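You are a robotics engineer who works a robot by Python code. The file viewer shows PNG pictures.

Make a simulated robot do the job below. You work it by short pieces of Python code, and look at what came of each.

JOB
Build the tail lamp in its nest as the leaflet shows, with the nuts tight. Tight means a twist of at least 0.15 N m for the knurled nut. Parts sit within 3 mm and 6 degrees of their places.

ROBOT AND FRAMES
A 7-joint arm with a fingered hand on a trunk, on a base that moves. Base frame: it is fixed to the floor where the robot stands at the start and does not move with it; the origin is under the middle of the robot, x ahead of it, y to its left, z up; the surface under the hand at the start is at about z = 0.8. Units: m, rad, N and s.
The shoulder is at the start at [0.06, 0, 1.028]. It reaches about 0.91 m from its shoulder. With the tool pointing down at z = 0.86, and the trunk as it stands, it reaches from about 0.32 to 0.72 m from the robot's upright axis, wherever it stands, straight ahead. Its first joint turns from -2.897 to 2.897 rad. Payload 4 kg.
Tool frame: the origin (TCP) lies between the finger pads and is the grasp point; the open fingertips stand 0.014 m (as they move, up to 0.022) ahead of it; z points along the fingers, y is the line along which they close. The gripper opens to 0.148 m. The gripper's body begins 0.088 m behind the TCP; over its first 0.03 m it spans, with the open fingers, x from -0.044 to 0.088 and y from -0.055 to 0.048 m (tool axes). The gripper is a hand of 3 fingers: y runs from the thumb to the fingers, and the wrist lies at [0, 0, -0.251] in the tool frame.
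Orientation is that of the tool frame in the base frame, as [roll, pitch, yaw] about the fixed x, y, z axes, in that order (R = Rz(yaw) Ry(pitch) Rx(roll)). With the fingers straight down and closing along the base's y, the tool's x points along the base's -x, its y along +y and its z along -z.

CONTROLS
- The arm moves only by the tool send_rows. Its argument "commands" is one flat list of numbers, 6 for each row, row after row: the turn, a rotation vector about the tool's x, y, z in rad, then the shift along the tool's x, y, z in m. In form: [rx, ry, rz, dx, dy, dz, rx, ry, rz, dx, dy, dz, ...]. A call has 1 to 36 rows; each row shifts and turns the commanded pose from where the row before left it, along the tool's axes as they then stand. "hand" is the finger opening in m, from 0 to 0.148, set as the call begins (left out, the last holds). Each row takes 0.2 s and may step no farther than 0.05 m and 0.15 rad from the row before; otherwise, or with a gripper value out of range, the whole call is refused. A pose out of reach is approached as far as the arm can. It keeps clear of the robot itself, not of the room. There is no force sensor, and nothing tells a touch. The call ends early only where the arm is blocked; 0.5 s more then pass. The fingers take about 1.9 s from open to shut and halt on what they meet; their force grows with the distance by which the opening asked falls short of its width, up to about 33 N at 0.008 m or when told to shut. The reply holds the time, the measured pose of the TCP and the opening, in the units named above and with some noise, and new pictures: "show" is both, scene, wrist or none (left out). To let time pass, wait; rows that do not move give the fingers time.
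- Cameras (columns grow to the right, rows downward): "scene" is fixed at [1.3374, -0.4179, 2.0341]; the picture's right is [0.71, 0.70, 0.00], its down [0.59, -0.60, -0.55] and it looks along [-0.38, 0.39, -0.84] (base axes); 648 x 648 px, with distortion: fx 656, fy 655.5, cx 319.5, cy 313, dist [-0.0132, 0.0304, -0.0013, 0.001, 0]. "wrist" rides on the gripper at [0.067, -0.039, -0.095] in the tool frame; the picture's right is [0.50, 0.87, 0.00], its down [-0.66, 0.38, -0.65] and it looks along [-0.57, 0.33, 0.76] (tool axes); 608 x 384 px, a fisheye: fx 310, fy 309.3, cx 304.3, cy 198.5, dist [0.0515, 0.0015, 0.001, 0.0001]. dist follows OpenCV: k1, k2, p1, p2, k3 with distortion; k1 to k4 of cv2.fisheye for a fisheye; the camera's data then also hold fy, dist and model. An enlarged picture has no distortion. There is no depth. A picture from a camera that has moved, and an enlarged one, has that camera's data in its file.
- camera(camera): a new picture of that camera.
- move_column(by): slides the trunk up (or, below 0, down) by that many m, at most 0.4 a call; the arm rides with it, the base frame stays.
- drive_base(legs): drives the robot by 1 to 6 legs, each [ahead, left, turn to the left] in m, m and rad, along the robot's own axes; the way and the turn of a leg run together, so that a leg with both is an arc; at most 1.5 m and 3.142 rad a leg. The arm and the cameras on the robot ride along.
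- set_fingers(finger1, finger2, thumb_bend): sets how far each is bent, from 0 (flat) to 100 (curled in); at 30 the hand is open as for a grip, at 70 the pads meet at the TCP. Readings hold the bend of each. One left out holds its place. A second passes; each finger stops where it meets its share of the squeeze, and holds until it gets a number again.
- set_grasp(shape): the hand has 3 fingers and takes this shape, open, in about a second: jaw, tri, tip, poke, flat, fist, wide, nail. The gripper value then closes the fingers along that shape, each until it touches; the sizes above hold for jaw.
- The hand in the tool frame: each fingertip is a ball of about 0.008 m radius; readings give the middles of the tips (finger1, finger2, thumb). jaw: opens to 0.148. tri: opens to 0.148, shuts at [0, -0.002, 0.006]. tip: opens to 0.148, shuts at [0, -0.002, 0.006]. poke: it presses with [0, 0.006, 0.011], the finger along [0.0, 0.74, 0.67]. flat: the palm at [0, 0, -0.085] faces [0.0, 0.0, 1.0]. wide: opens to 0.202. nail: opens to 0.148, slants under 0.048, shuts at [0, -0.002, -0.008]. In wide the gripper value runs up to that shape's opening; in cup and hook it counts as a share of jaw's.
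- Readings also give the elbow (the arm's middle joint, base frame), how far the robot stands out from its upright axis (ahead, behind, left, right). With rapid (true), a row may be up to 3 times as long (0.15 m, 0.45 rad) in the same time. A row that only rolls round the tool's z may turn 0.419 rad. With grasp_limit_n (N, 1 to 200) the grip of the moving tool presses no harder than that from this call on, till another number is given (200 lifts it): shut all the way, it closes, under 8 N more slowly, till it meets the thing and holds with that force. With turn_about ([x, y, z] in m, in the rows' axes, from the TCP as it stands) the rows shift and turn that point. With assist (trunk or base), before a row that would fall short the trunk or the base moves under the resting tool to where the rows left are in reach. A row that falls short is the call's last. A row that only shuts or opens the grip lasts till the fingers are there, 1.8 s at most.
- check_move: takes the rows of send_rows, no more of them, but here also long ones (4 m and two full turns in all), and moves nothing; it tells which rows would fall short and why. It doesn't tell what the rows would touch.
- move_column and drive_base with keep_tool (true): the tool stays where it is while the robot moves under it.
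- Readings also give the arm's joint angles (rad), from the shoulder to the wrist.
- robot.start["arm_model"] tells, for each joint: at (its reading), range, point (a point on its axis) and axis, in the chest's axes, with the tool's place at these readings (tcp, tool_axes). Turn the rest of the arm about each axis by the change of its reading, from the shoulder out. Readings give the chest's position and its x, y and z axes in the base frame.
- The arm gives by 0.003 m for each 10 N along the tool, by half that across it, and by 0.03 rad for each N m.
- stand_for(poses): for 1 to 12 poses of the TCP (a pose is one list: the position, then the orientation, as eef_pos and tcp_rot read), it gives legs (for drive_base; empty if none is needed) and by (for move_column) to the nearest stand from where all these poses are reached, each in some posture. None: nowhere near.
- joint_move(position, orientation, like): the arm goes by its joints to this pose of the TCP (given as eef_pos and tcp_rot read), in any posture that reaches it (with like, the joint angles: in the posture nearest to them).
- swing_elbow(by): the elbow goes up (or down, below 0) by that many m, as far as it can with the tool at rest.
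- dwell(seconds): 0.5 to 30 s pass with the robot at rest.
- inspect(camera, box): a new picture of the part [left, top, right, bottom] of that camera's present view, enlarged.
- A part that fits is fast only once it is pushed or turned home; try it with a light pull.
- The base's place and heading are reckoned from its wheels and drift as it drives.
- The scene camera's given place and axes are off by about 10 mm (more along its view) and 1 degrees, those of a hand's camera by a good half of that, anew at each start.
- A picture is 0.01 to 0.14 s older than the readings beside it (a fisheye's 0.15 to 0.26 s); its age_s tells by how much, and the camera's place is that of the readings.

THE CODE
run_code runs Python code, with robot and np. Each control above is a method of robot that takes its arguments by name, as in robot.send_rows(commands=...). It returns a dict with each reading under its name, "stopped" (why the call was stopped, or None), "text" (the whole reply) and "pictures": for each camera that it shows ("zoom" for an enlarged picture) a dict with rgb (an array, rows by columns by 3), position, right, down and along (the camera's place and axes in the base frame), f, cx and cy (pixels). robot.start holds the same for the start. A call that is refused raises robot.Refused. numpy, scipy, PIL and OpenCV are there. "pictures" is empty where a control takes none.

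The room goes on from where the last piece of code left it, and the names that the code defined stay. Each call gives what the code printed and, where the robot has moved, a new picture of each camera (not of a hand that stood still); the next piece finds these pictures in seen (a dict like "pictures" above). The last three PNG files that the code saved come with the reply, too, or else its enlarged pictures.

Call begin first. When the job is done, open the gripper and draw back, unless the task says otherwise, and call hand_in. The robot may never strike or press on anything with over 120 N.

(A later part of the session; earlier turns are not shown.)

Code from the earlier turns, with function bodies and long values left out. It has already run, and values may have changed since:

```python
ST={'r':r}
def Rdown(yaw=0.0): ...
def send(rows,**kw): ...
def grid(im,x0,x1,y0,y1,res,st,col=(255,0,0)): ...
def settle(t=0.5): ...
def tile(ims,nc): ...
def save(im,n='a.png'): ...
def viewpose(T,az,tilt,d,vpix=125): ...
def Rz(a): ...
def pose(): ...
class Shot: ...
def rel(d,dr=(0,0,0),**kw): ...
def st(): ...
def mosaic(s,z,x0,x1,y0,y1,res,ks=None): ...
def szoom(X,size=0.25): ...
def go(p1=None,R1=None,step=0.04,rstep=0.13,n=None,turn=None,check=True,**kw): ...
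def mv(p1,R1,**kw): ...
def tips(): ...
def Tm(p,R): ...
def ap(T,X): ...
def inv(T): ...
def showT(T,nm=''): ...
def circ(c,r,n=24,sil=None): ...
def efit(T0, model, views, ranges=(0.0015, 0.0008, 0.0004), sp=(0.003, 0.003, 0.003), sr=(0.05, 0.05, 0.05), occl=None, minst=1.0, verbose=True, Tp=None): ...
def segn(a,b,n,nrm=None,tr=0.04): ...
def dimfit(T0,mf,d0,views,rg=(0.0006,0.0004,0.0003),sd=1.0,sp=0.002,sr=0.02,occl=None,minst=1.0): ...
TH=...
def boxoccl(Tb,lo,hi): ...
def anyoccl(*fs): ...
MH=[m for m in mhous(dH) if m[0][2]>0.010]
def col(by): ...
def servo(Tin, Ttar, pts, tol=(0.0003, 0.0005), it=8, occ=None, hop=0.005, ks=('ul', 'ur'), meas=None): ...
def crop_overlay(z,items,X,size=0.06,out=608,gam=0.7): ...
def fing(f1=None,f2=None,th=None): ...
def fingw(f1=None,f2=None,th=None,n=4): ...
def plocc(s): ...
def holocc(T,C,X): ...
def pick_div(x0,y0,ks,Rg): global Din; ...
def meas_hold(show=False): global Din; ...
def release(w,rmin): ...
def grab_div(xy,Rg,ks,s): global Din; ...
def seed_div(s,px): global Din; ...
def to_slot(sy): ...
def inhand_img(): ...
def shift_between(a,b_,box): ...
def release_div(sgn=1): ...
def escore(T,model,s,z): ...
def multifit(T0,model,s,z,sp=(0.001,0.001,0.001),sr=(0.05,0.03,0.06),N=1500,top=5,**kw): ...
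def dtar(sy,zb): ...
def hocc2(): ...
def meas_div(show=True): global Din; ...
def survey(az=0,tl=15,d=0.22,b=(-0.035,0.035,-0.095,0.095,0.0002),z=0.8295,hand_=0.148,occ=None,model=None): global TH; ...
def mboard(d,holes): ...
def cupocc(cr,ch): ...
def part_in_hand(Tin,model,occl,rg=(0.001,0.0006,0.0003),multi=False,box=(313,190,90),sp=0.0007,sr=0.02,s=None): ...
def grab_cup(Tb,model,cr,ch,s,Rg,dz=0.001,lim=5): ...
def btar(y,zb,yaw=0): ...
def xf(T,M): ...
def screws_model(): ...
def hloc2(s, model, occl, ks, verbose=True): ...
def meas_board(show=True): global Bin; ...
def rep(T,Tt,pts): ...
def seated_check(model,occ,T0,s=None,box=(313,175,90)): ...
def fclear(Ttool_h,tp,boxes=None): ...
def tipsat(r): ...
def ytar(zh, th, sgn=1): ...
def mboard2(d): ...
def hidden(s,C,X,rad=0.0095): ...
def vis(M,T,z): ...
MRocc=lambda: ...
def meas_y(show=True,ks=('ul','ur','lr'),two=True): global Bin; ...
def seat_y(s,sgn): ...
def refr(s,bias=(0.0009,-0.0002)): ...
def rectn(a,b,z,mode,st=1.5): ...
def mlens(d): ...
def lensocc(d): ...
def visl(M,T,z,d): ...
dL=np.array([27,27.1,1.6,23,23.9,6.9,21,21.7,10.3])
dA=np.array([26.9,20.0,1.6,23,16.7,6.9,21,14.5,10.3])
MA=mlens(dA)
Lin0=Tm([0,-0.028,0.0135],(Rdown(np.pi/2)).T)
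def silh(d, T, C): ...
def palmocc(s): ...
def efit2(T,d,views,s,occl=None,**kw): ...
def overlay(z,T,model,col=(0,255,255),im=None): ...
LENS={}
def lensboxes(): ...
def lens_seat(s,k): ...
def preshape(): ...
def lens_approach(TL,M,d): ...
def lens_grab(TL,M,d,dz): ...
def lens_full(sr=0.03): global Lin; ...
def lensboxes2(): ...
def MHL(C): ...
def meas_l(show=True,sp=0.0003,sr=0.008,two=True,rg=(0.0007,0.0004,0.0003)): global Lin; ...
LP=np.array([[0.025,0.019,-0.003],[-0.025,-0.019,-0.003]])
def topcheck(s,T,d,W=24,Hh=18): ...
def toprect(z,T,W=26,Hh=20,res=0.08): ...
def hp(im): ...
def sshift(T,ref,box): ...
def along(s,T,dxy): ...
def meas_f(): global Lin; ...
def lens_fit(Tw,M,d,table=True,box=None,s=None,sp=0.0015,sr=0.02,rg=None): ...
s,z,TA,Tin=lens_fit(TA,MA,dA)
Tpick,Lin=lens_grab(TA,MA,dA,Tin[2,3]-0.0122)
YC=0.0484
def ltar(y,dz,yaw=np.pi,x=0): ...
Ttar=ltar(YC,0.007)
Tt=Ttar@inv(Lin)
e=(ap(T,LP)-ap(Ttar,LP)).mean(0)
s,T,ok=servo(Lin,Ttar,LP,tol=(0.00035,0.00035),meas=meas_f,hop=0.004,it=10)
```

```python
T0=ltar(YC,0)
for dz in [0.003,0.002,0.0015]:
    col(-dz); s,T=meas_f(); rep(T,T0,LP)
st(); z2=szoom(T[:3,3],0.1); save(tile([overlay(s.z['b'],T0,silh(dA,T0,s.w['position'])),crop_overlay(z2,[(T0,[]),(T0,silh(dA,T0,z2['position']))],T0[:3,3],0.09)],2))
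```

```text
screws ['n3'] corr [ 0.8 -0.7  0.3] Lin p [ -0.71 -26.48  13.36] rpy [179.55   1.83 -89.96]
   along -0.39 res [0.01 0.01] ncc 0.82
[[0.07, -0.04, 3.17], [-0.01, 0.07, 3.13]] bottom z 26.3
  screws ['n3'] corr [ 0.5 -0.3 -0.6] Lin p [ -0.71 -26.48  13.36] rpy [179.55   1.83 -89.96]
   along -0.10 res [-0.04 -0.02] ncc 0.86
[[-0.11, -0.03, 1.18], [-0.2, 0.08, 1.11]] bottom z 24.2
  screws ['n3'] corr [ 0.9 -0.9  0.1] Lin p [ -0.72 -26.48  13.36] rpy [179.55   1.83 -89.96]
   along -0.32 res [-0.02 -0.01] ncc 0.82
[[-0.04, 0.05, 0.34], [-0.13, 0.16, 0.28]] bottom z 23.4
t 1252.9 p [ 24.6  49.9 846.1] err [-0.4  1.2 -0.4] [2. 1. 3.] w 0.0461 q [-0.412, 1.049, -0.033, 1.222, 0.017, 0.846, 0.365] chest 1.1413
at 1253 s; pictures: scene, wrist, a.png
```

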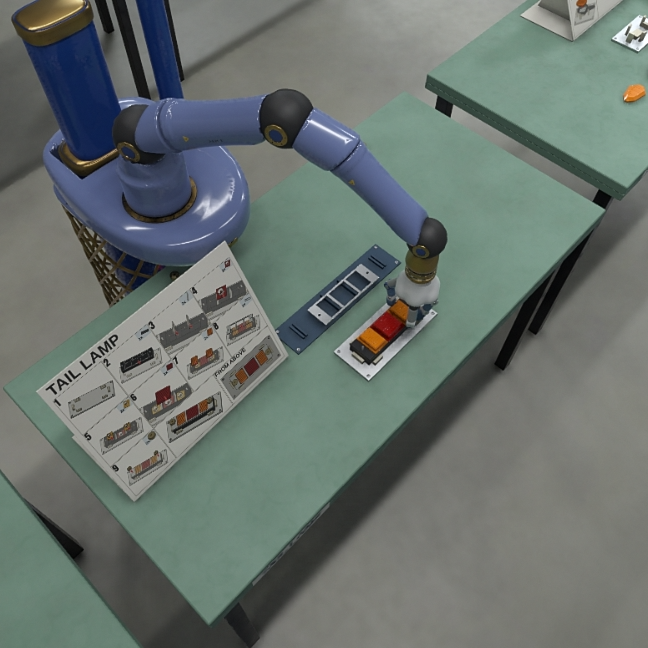

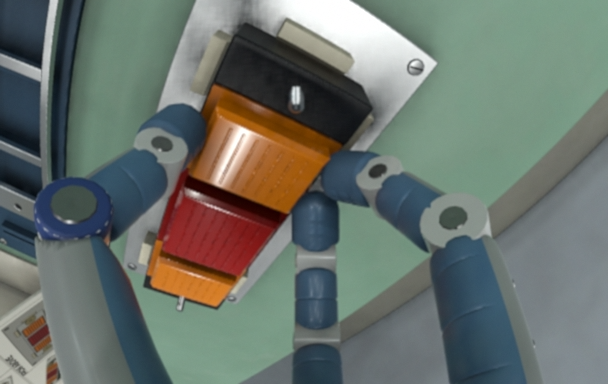

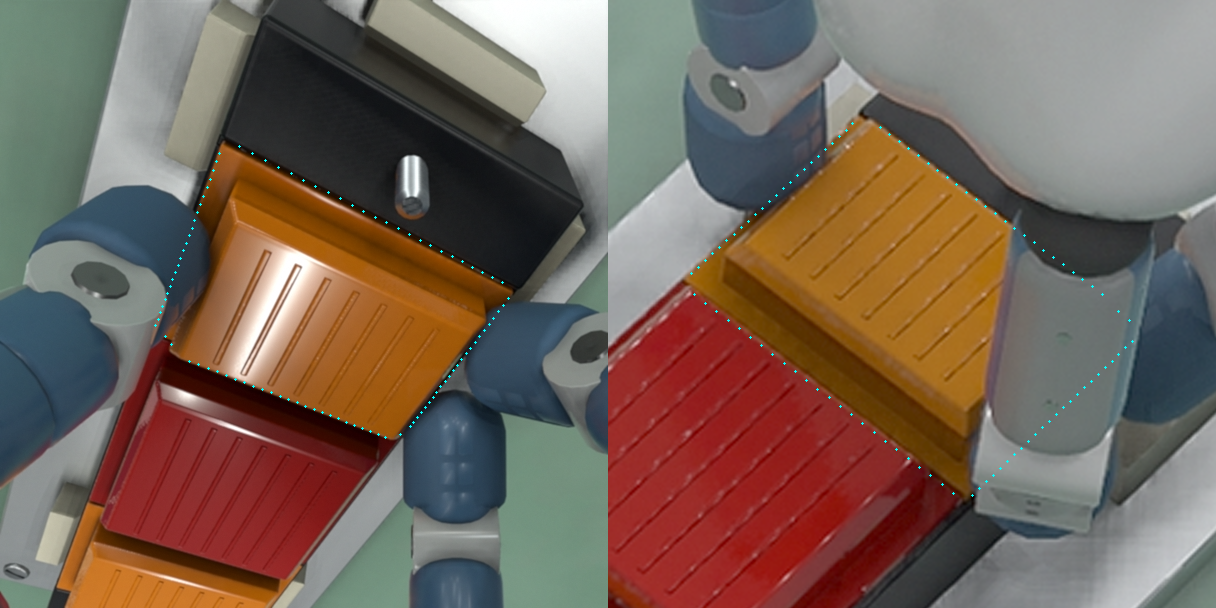

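```python
fingw(th=41); rel([0.002,0,0.001]); tips()
rel([0,0,0.012],step=0.003); rel([0,0,0.04]); col(1.1515-ST['r']['chest position'][2])
LENS['a2']=(T0,dA)
s=survey(occ=anyoccl(hocc2(),*lensboxes()),z=0.8315)
lens_seat(s,'a1'); lens_seat(s,'a2'); lens_seat(s,'r')
for k,y,d in [('r',0.0003,dL),('a1',-0.0481,dA),('a2',None,dA)]:
    if y is not None: LENS[k]=(TH@Tm([-0.0001,y,0.0244],Rz(np.pi)),d)
mv(*viewpose((-0.131,0.005,0.815),0,15,0.20,vpix=120)); settle(); s=Shot().locate(['r1','r2','r3','r4'])
for i,y in enumerate([-0.06,0.005,0.07]): s.zoom('h%d'%i,[-0.131,y,0.817],0.085)
b=(-0.175,-0.085,-0.10,0.11,0.0002); save(grid(mosaic(s,0.8176,*b),*b,0.01),'b.png'); sBz=s
save(szoom([-0.131,0.0,0.815],0.22)['rgb'],'c.png')
```

```text
[69.0, 68.0, 42.0] [[7.8, 4.6, 5.5], [-9.3, 5.2, 6.9], [0.2, -64.3, 5.7]]
w 0.0542 [69.0, 69.0, 42.0] r [ 9.1  9.1 64.3] z [5.5 6.9 5.7]
loc ['n1', 'n2', 'n3', 'n4'] rms 0.04 corr [ 1.   0.1  0.6 -0.   0.5 -1. ]
efit n 100 med 0.013 sd [0.02 0.02 0.02 0.2  0.2  0.28]
housing p [ -0.52  -0.41 807.49] rpy [-0.  0. -0.]
a1 in housing p [ -0.18 -48.06  24.55] rpy [   0.18   -0.21 -179.95]
a2 in housing p [-0.1  48.26 25.03] rpy [  -0.17   -0.39 -179.68]
r in housing p [ 0.03  0.37 24.86] rpy [ -0.83   0.02 179.93]
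loc ['r1', 'r3'] rms 0.01 corr [ 1.2 -0.   0.   0.2 -0.4 -0.7]
at 1264 s; pictures: scene, wrist, a.png, b.png, c.png
```

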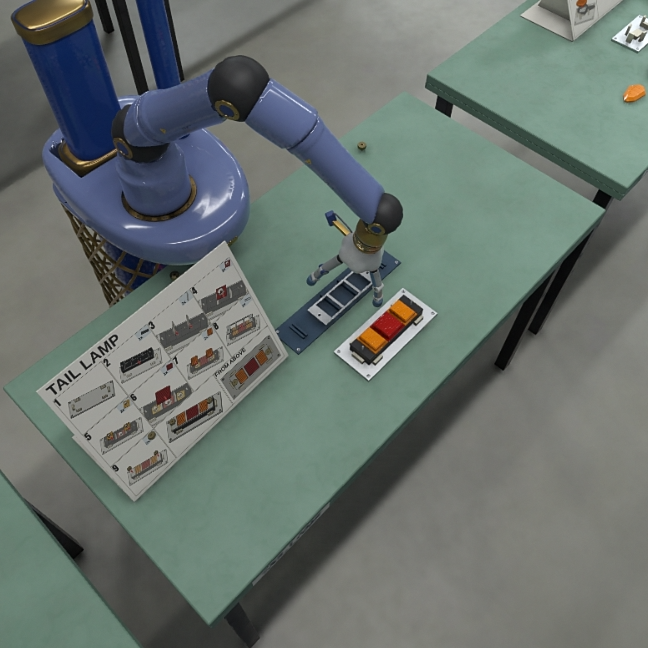

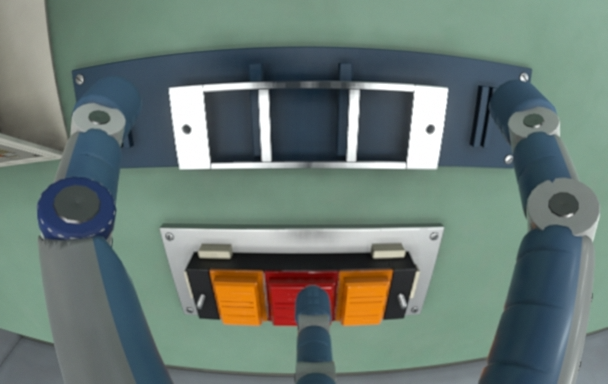

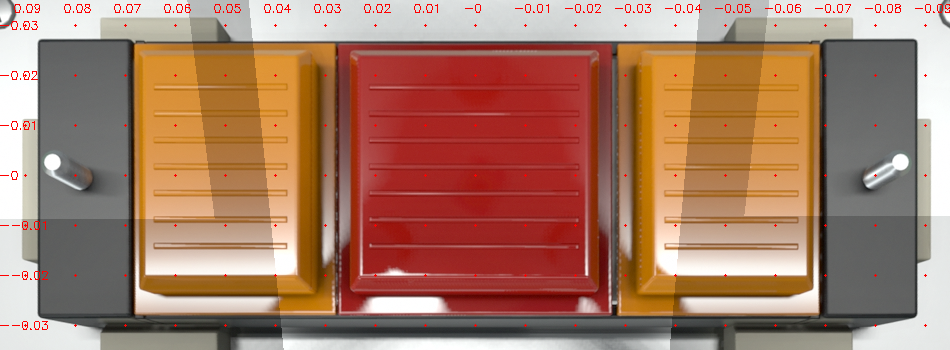

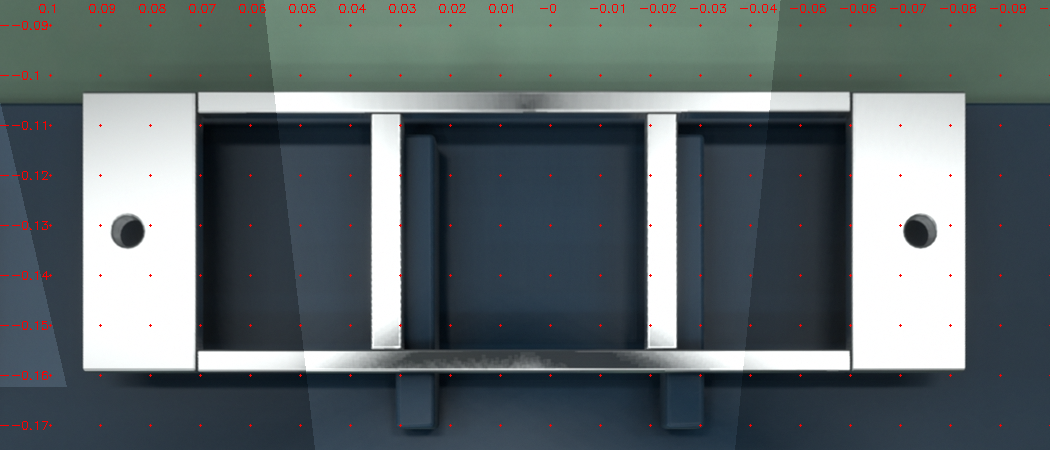

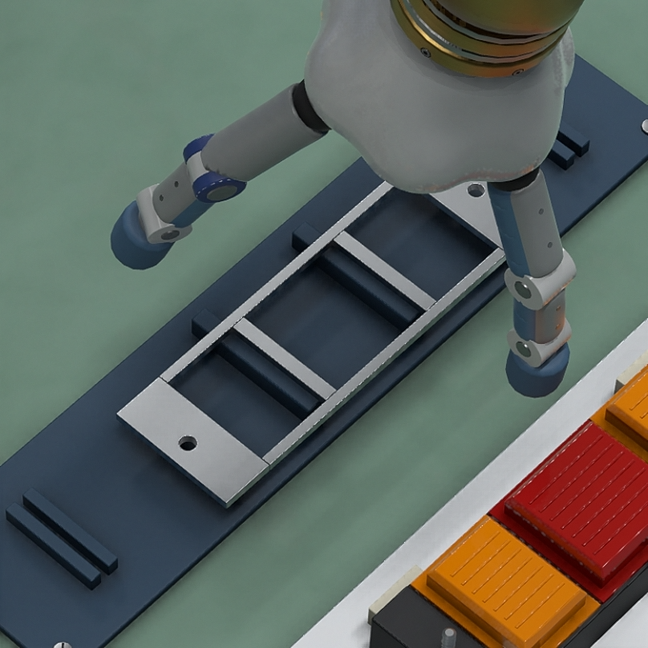

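```python
def mbez(d):
    a,b,wx,w0,w1,w2,hr,hy,t=d; M=[]
    for sx in [-1,1]:
        M+=segn((sx*a,-b,0),(sx*a,b,0),90,tr=0.01)+segn((-a,sx*b,0),(a,sx*b,0),30)
        M+=segn((sx*wx,-w0,0),(sx*wx,w0,0),24)
        for y in (w0,w1,w2): M+=segn((-wx,sx*y,0),(wx,sx*y,0),24)
        for sy in [-1,1]: M+=segn((sx*wx,sy*w1,0),(sx*wx,sy*w2,0),16)
        M+=circ((0,sx*hy,0),hr,30)
    return M
dB=np.array([27.7,88.25,23.6,24.6,30.5,65.2,3.3,79.2,4.5]); s=sBz; V=[(s,s.z['h%d'%i]) for i in range(3)]
TB,dB=dimfit(Tm([-0.1312,0.0052,0.8176],np.eye(3)),mbez,dB,V,rg=(0.0006,0.0004,0.0003),sd=np.array([.5]*7+[0.03,.01]),sp=0.001,sr=0.005); showT(TB,'bezel'); MB=mbez(dB)
save(tile([overlay(z,TB,MB) for q,z in V],3))
Bz0=Tm([0,-0.0245,0.0047],(Rdown(np.pi/2)).T)
TB=TB@Tm([0,0,0],Rz(np.pi)); Tt=TB@inv(Bz0); showT(Tt,'tool')
mv(Tt[:3,3]+[0,0,0.06],Tt[:3,:3],hand=0.032,grasp_limit_n=5); send([[0]*6]*6); tips(); fingw(61,61,50,n=3); fingw(th=44,n=3); fingw(th=39,n=3)
```

```text
dimfit n 743 d [27.81 88.14 23.77 24.6  30.47 65.53  3.35 79.2   4.5 ] sd [0.04 0.08 0.04 0.03 0.04 0.07 0.04 0.03 0.01]
bezel p [-131.25    5.27  817.85] rpy [ 0.03 -0.03  0.07]
tool p [-106.75    5.29  822.56] rpy [179.97  -0.03  90.07]
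w 0.0323 [62.0, 62.0, 61.0] r [23.9 24.4 23.4] z [5.8 6.1 6. ]
[61.0, 61.0, 50.0] [[21.4, 11.9, 5.2], [-21.7, 11.9, 6.1], [-0.6, -45.2, 6.2]]
[61.0, 61.0, 45.0] [[21.4, 11.9, 5.2], [-21.7, 11.9, 6.1], [0.0, -56.3, 6.0]]
[61.0, 61.0, 40.0] [[21.4, 11.9, 5.2], [-21.7, 11.9, 6.1], [0.1, -67.7, 7.0]]
at 1275 s; pictures: scene, wrist, a.png
```

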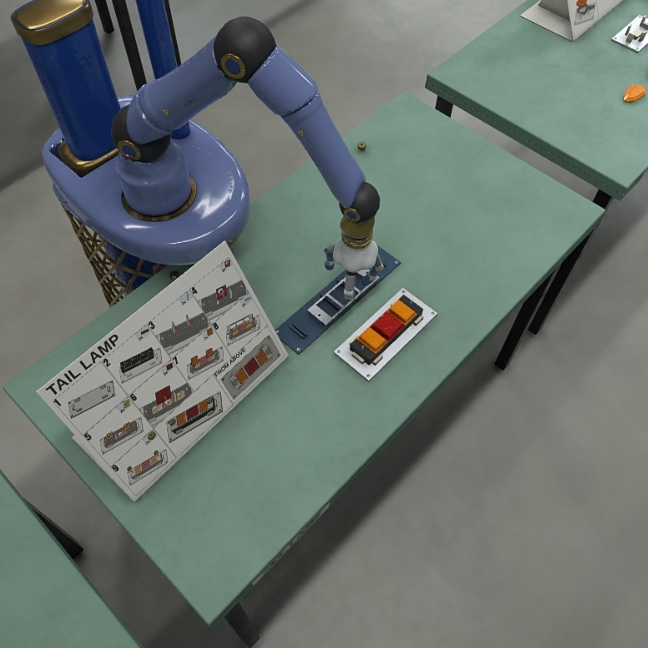

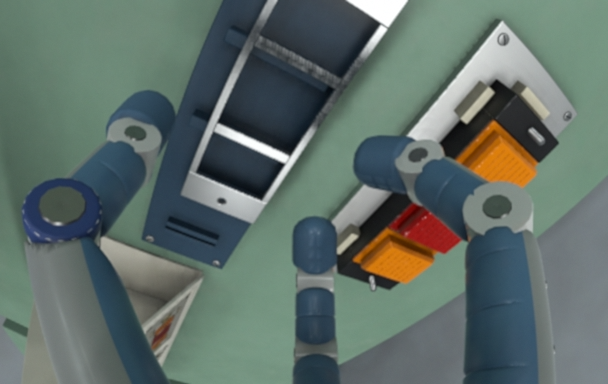

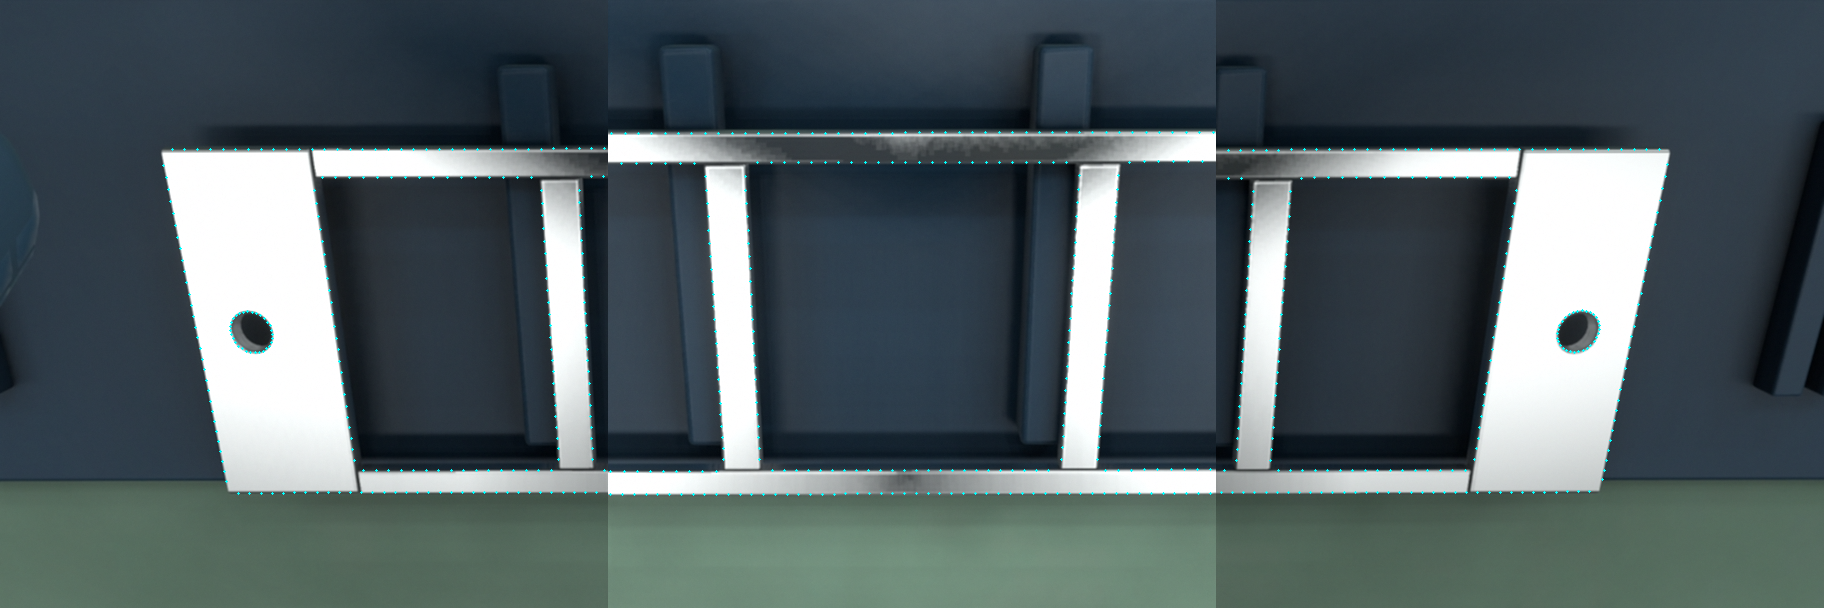

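```python
Bz0=Tm([0,-0.0258,0.0045],(Rdown(np.pi/2)).T)
def bez_views(s,T):
    s.zoom('z0',ap(T,[0,0.07,0]),0.06); s.zoom('z1',ap(T,[0,0.015,0]),0.085); s.zoom('z2',ap(T,[0,-0.03,0]),0.07); return [(s,s.z['z%d'%i]) for i in range(3)]
def bez_fit(T,s=None,sp=0.0015,sr=(0.003,0.003,0.02),rg=(0.0015,0.0008,0.0004),occl=None):
    s=s or Shot(); V=bez_views(s,T); T=efit(T,MB,V,ranges=rg,sp=(sp,)*3,sr=sr,occl=occl); Tin=inv(Tm(s.p,s.R))@T; showT(Tin,'bezel in tool'); save(tile([overlay(z,T,MB) for q,z in V],3)); return s,T,Tin
Tt=TB@inv(Bz0); go(Tt[:3,3]+[0,0,0.014],Tt[:3,:3],step=0.012); settle()
s,T,Tin=bez_fit(TB); st()
```

```text
efit n 765 med 0.050 sd [0.03 0.06 0.1  1.02 2.11 0.63]
bezel in tool p [ -0.13 -25.62  17.03] rpy [179.97   0.19 -89.91]
t 1277.2 p [-106.4    6.9  835.7] err [-0.9  1.6 -0.7] [ 0. -3. -0.] w 0.0682 q [-0.443, 0.796, -0.052, 1.862, 0.08, 0.482, 0.316] chest 1.1458
at 1277 s; pictures: scene, wrist, a.png
```

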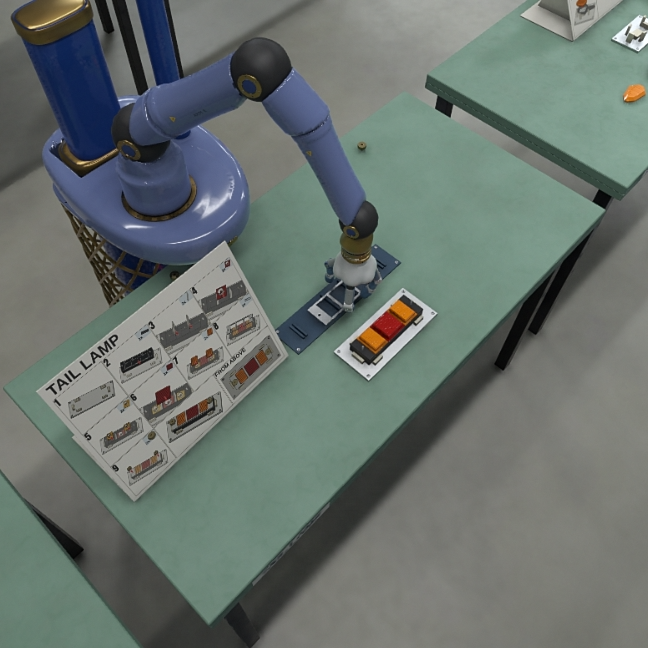

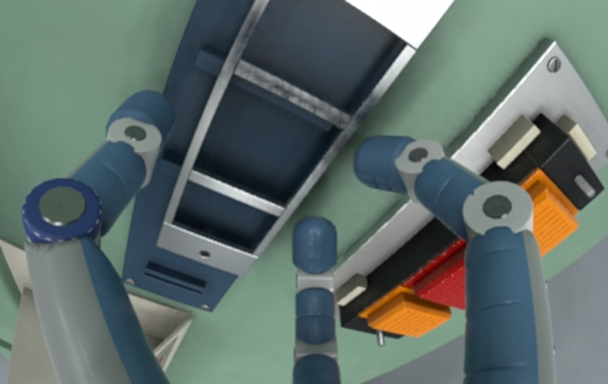

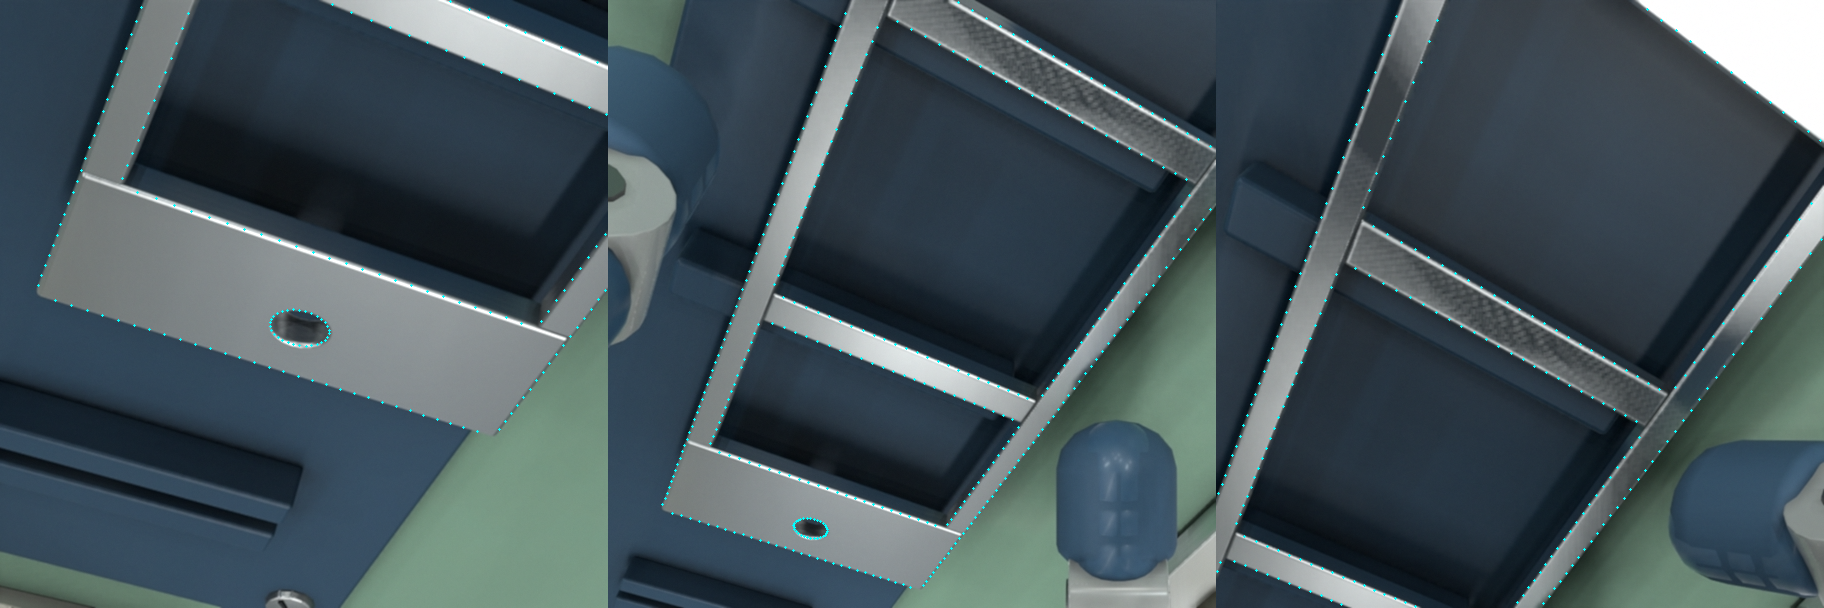

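```python
rel([0,0,-(Tin[2,3]-0.0043)],step=0.004); settle()
s,T,Tin=bez_fit(Tm(*pose())@Tm([Tin[0,3],Tin[1,3],0.0043],Tin[:3,:3])); st()
```

```text
efit n 817 med 0.051 sd [0.03 0.06 0.09 0.94 2.06 0.62]
bezel in tool p [ -1.12 -25.51   4.78] rpy [179.98   0.22 -89.92]
t 1279.3 p [-106.2    7.3  824.7] err [-0.7  2.   1.1] [ 0. -3. -0.] w 0.0682 q [-0.443, 0.826, -0.051, 1.854, 0.082, 0.459, 0.318] chest 1.1458
at 1279 s; pictures: scene, wrist, a.png
```

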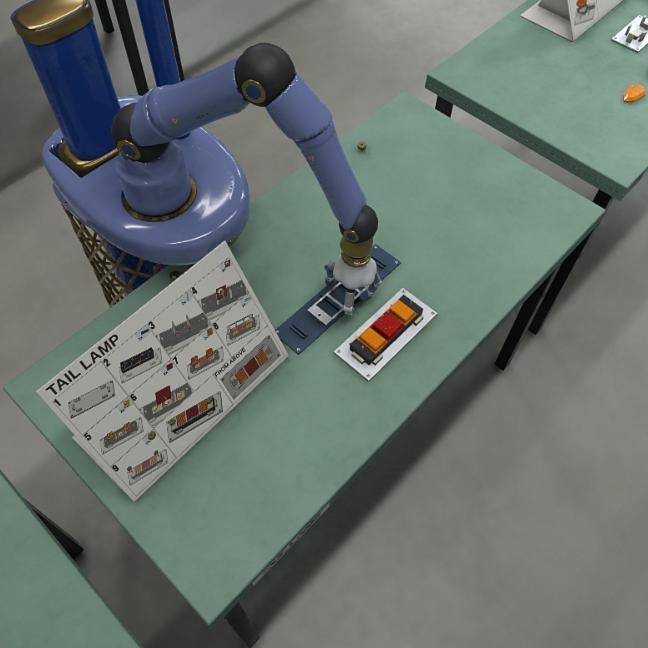

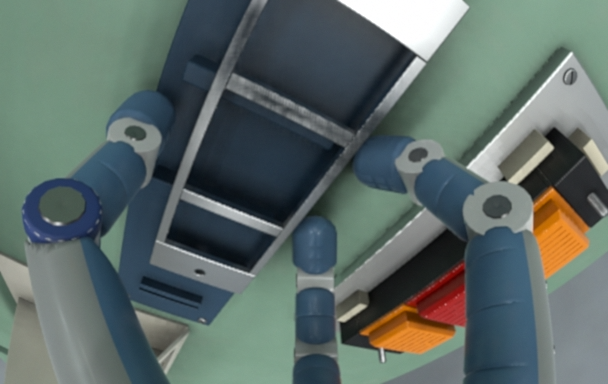

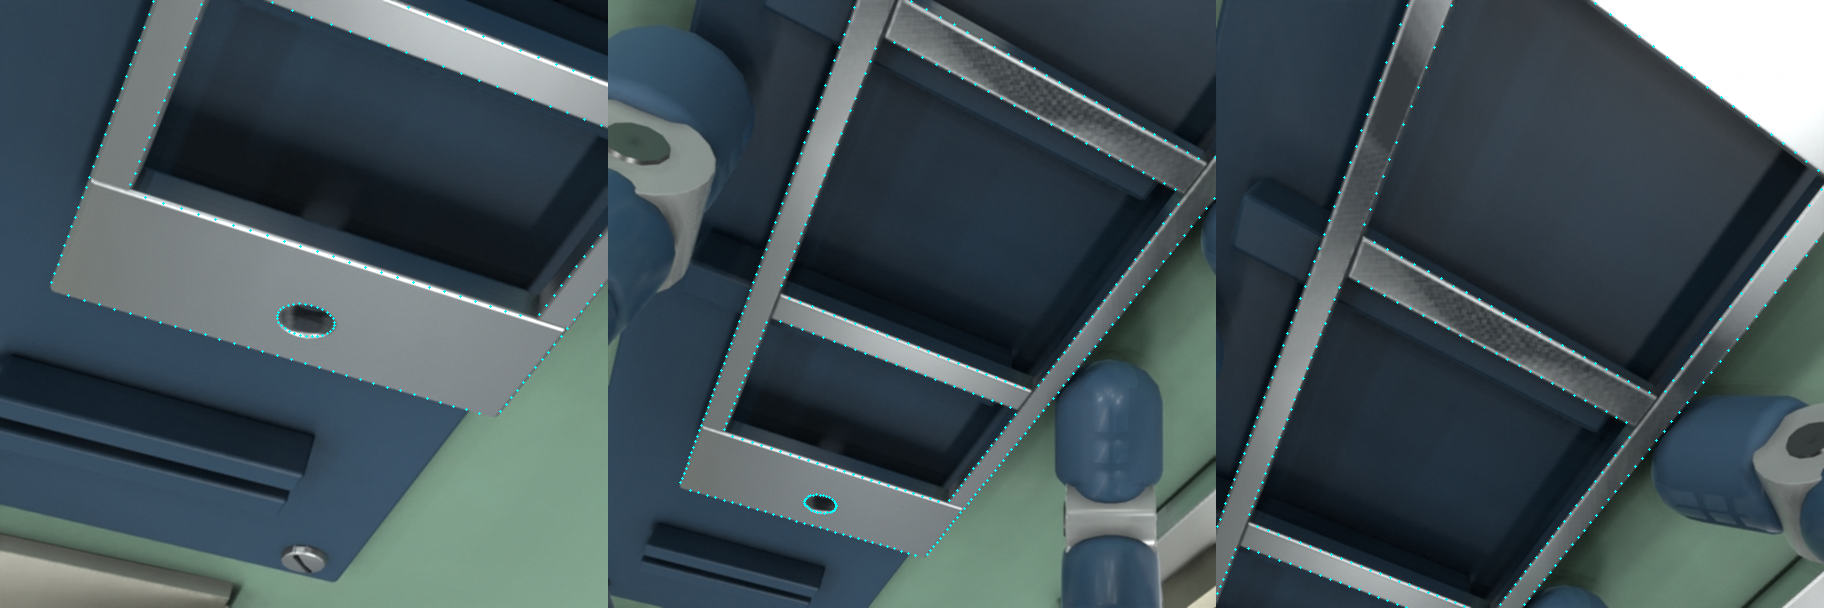

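```python
col(-0.001); rel([-0.0015,0,0]); fing(th=42); fing(th=45); fing(th=47)
s,T,Tin=bez_fit(Tm(*pose())@Tm([Tin[0,3],-0.0235,0.0038],Tin[:3,:3])); Tpick=Tin
rel([0,0,0.006],step=0.002); settle(1.0); tips()
s,T,Tin=bez_fit(Tm(*pose())@Tin,sr=(0.03,0.03,0.02)); st()
```

```text
[61.0, 61.0, 43.0] 0.0611 [[22.2, 13.2, 6.4], [-21.8, 13.2, 5.2], [-0.1, -60.8, 5.7]]
[60.0, 60.0, 45.0] 0.0566 [[22.2, 13.2, 6.4], [-21.4, 12.8, 5.8], [0.3, -54.6, 6.6]]
[61.0, 61.0, 45.0] 0.0561 [[21.4, 14.0, 6.4], [-20.5, 13.7, 6.3], [0.1, -53.7, 6.1]]
efit n 584 med 0.074 sd [0.05 0.07 0.11 1.05 2.1  0.91]
bezel in tool p [ -1.09 -22.74   4.09] rpy [-179.87    0.3   -90.18]
w 0.0561 [61.0, 61.0, 45.0] r [25.6 24.7 53.7] z [6.4 6.3 6.1]
efit n 598 med 0.107 sd [0.06 0.08 0.12 1.16 2.84 1.12]
bezel in tool p [ -1.3  -23.99   4.59] rpy [-179.69   -0.25  -91.26]
t 1287.8 p [-109.6    7.8  827.9] err [-2.6  2.5 -0.7] [ 0. -3. -0.] w 0.0561 q [-0.445, 0.81, -0.051, 1.866, 0.082, 0.463, 0.318] chest 1.1458
at 1288 s; pictures: scene, wrist, a.png
```

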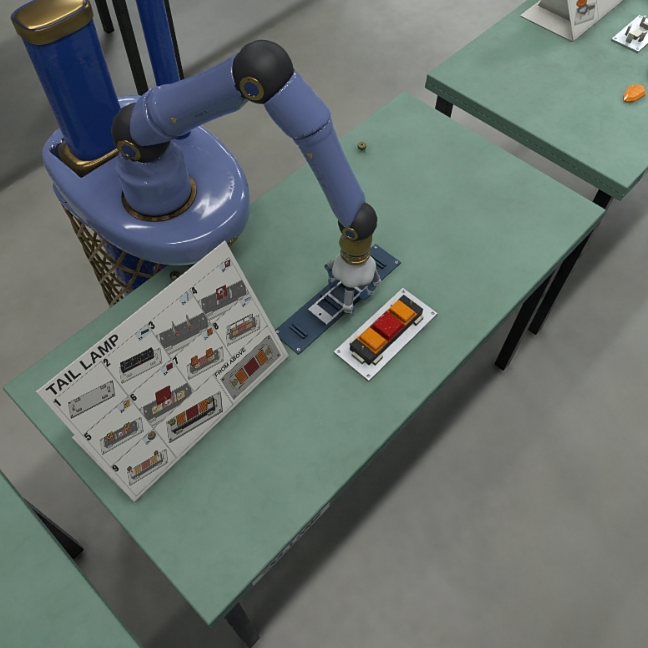

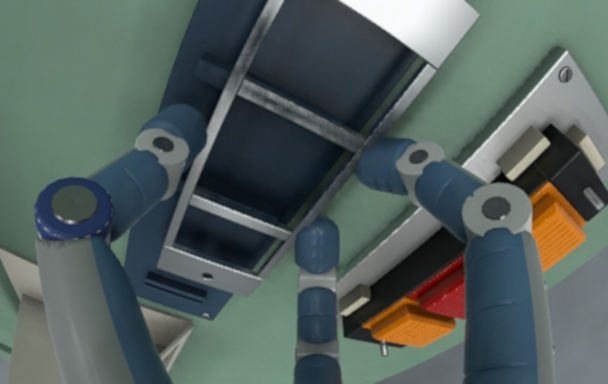

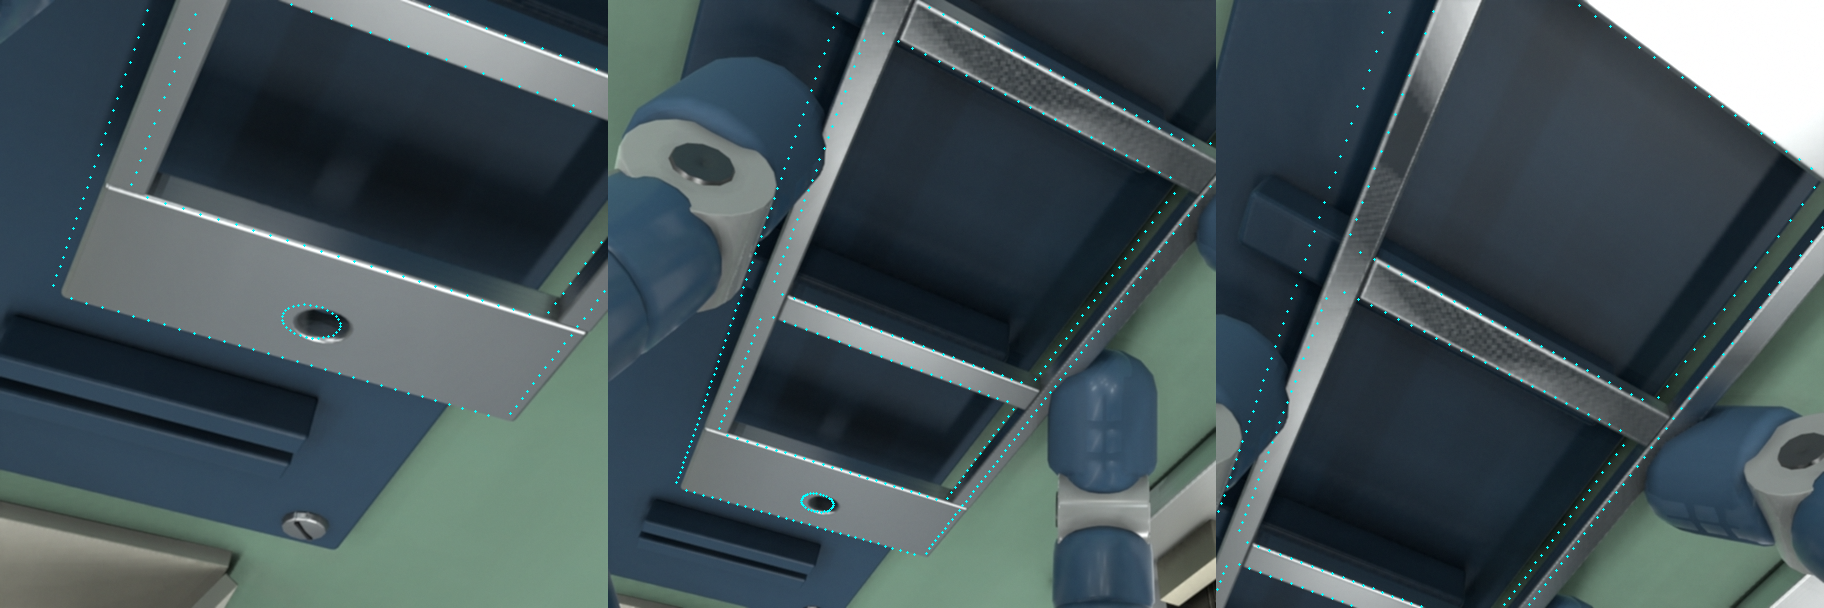

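```python
Tin=Tm([-0.0011,-0.0203,0.0041],Tpick[:3,:3])
s,T,Tin=bez_fit(Tm(*pose())@Tin,sr=(0.03,0.03,0.02)); st()
```

```text
efit n 738 med 0.055 sd [0.03 0.06 0.09 0.96 2.6  0.64]
bezel in tool p [ -0.94 -21.16   3.96] rpy [-180.      0.63  -90.06]
t 1288.3 p [-109.6    7.8  827.9] err [-2.6  2.5 -0.7] [ 0. -3. -0.] w 0.0561 q [-0.445, 0.81, -0.051, 1.866, 0.082, 0.463, 0.318] chest 1.1458
at 1288 s; pictures: scene, wrist, a.png
```

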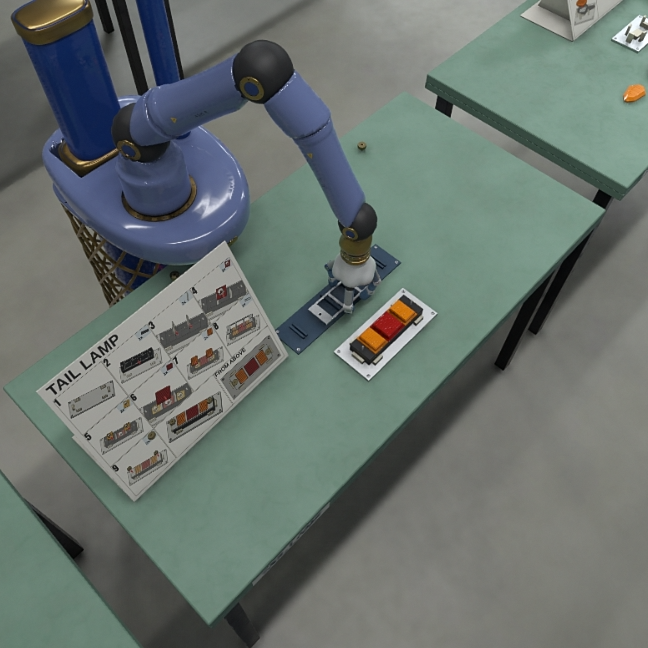

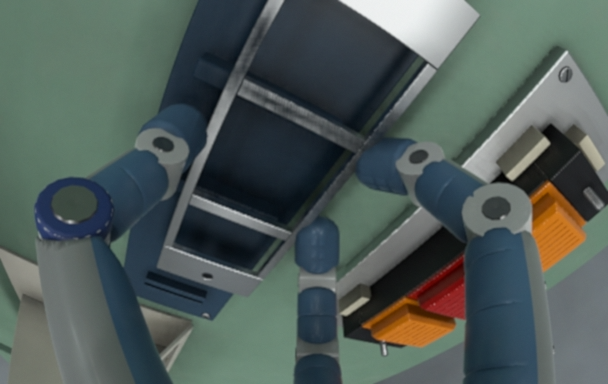

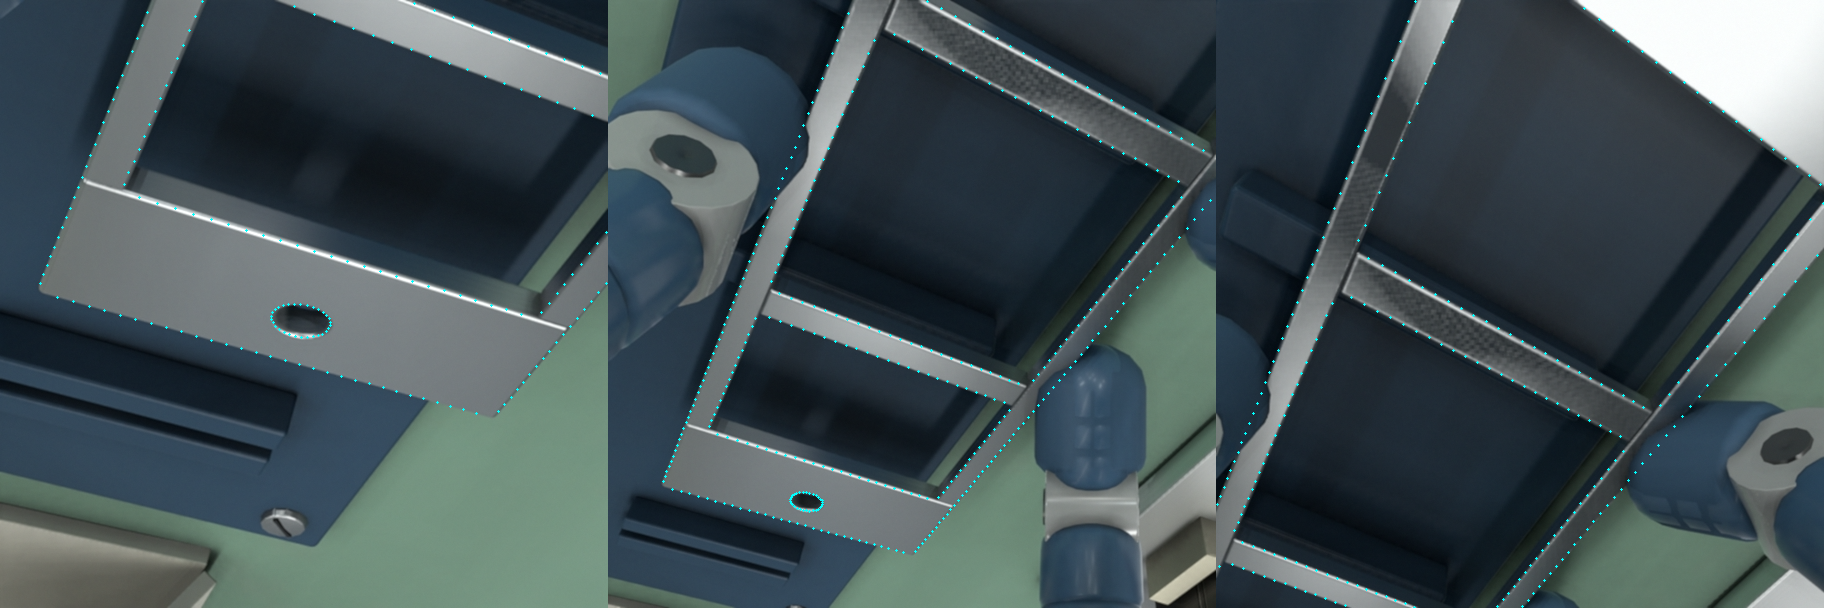

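```python
Zin=Tin.copy(); rel([0,0,0.05],step=0.01)
def ztar(dz): return TH@Tm([0,0,0.0288+dz],Rz(np.pi))
Tt=ztar(0.024)@inv(Zin); go(Tt[:3,3]+[0.001,-0.002,0.01],Tt[:3,:3],step=0.02); go(Tt[:3,3]+[0.001,-0.002,0],Tt[:3,:3]); settle()
def bezocc(T,m=1):
    a,b,wx,w0,w1,w2=dB[:6]; B=[]
    for sg in (-1,1):
        for lo,hi in [((wx,-b),(a,b)),((-a,w0),(a,w1)),((-a,w2),(a,b))]:
            l=np.minimum(sg*np.array(lo),sg*np.array(hi))-m; h=np.maximum(sg*np.array(lo),sg*np.array(hi))+m; B.append(boxoccl(T,(l[0],l[1],-4.5-m),(h[0],h[1],m)))
    return anyoccl(*B)
ZP=np.array([[0,0.0792,-0.002],[0,-0.0792,-0.002]])
def meas_z(show=True,sp=0.0005,sr=0.002,rg=(0.0008,0.0005,0.0003)):
    global Zin
    settle(); s=Shot(); T=Tm(s.p,s.R)@Zin; V=bez_views(s,T); Mh=MHL(s.w['position'])
    hloc2(s,Mh,anyoccl(hocc2(),bezocc(T),*lensboxes2()),['z0','z1','z2']); T=Tm(s.p,s.R)@Zin; V=[(s,s.z['z%d'%i]) for i in range(3)]
    S=[szoom(ap(T,[0,y,0]),0.1) for y in (0.06,-0.06)]
    for z in S: z['wr']=False
    T=efit(T,MB,V+[(s,z) for z in S],ranges=rg,sp=(sp,)*3,sr=(sr,)*3,occl=anyoccl(palmocc(s),*lensboxes2()),verbose=False); Zin=inv(Tm(s.p,s.R))@T; showT(Zin,'Zin')
    if show: save(tile([overlay(z,TH,Mh,(255,255,0),overlay(z,T,MB)) for q,z in V[:2]]+[crop_overlay(z,[(T,[]),(T,MB),(TH,MH)],ap(T,[0,y,0]),0.1) for z,y in zip(S,(0.06,-0.06))],2))
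    return s,T
s,T=meas_z(sp=0.001,sr=0.005,rg=(0.0012,0.0007,0.0004)); rep(T,ztar(0),ZP); st()
```

```text
screws [] corr [ 0.2 -0.5 -0.5] Zin p [ -1.26 -20.93   4.55] rpy [-179.88    0.38  -90.1 ]
[[1.41, -1.58, 23.6], [0.62, -1.58, 23.22]] bottom z 50.9
t 1294.0 p [ 21.2  -0.  865.1] err [-0.4  1.5  0.6] [-0. -3.  1.] w 0.0559 q [-0.346, 0.979, -0.059, 1.323, 0.063, 0.831, 0.25] chest 1.1458
at 1294 s; pictures: scene, wrist, a.png
```

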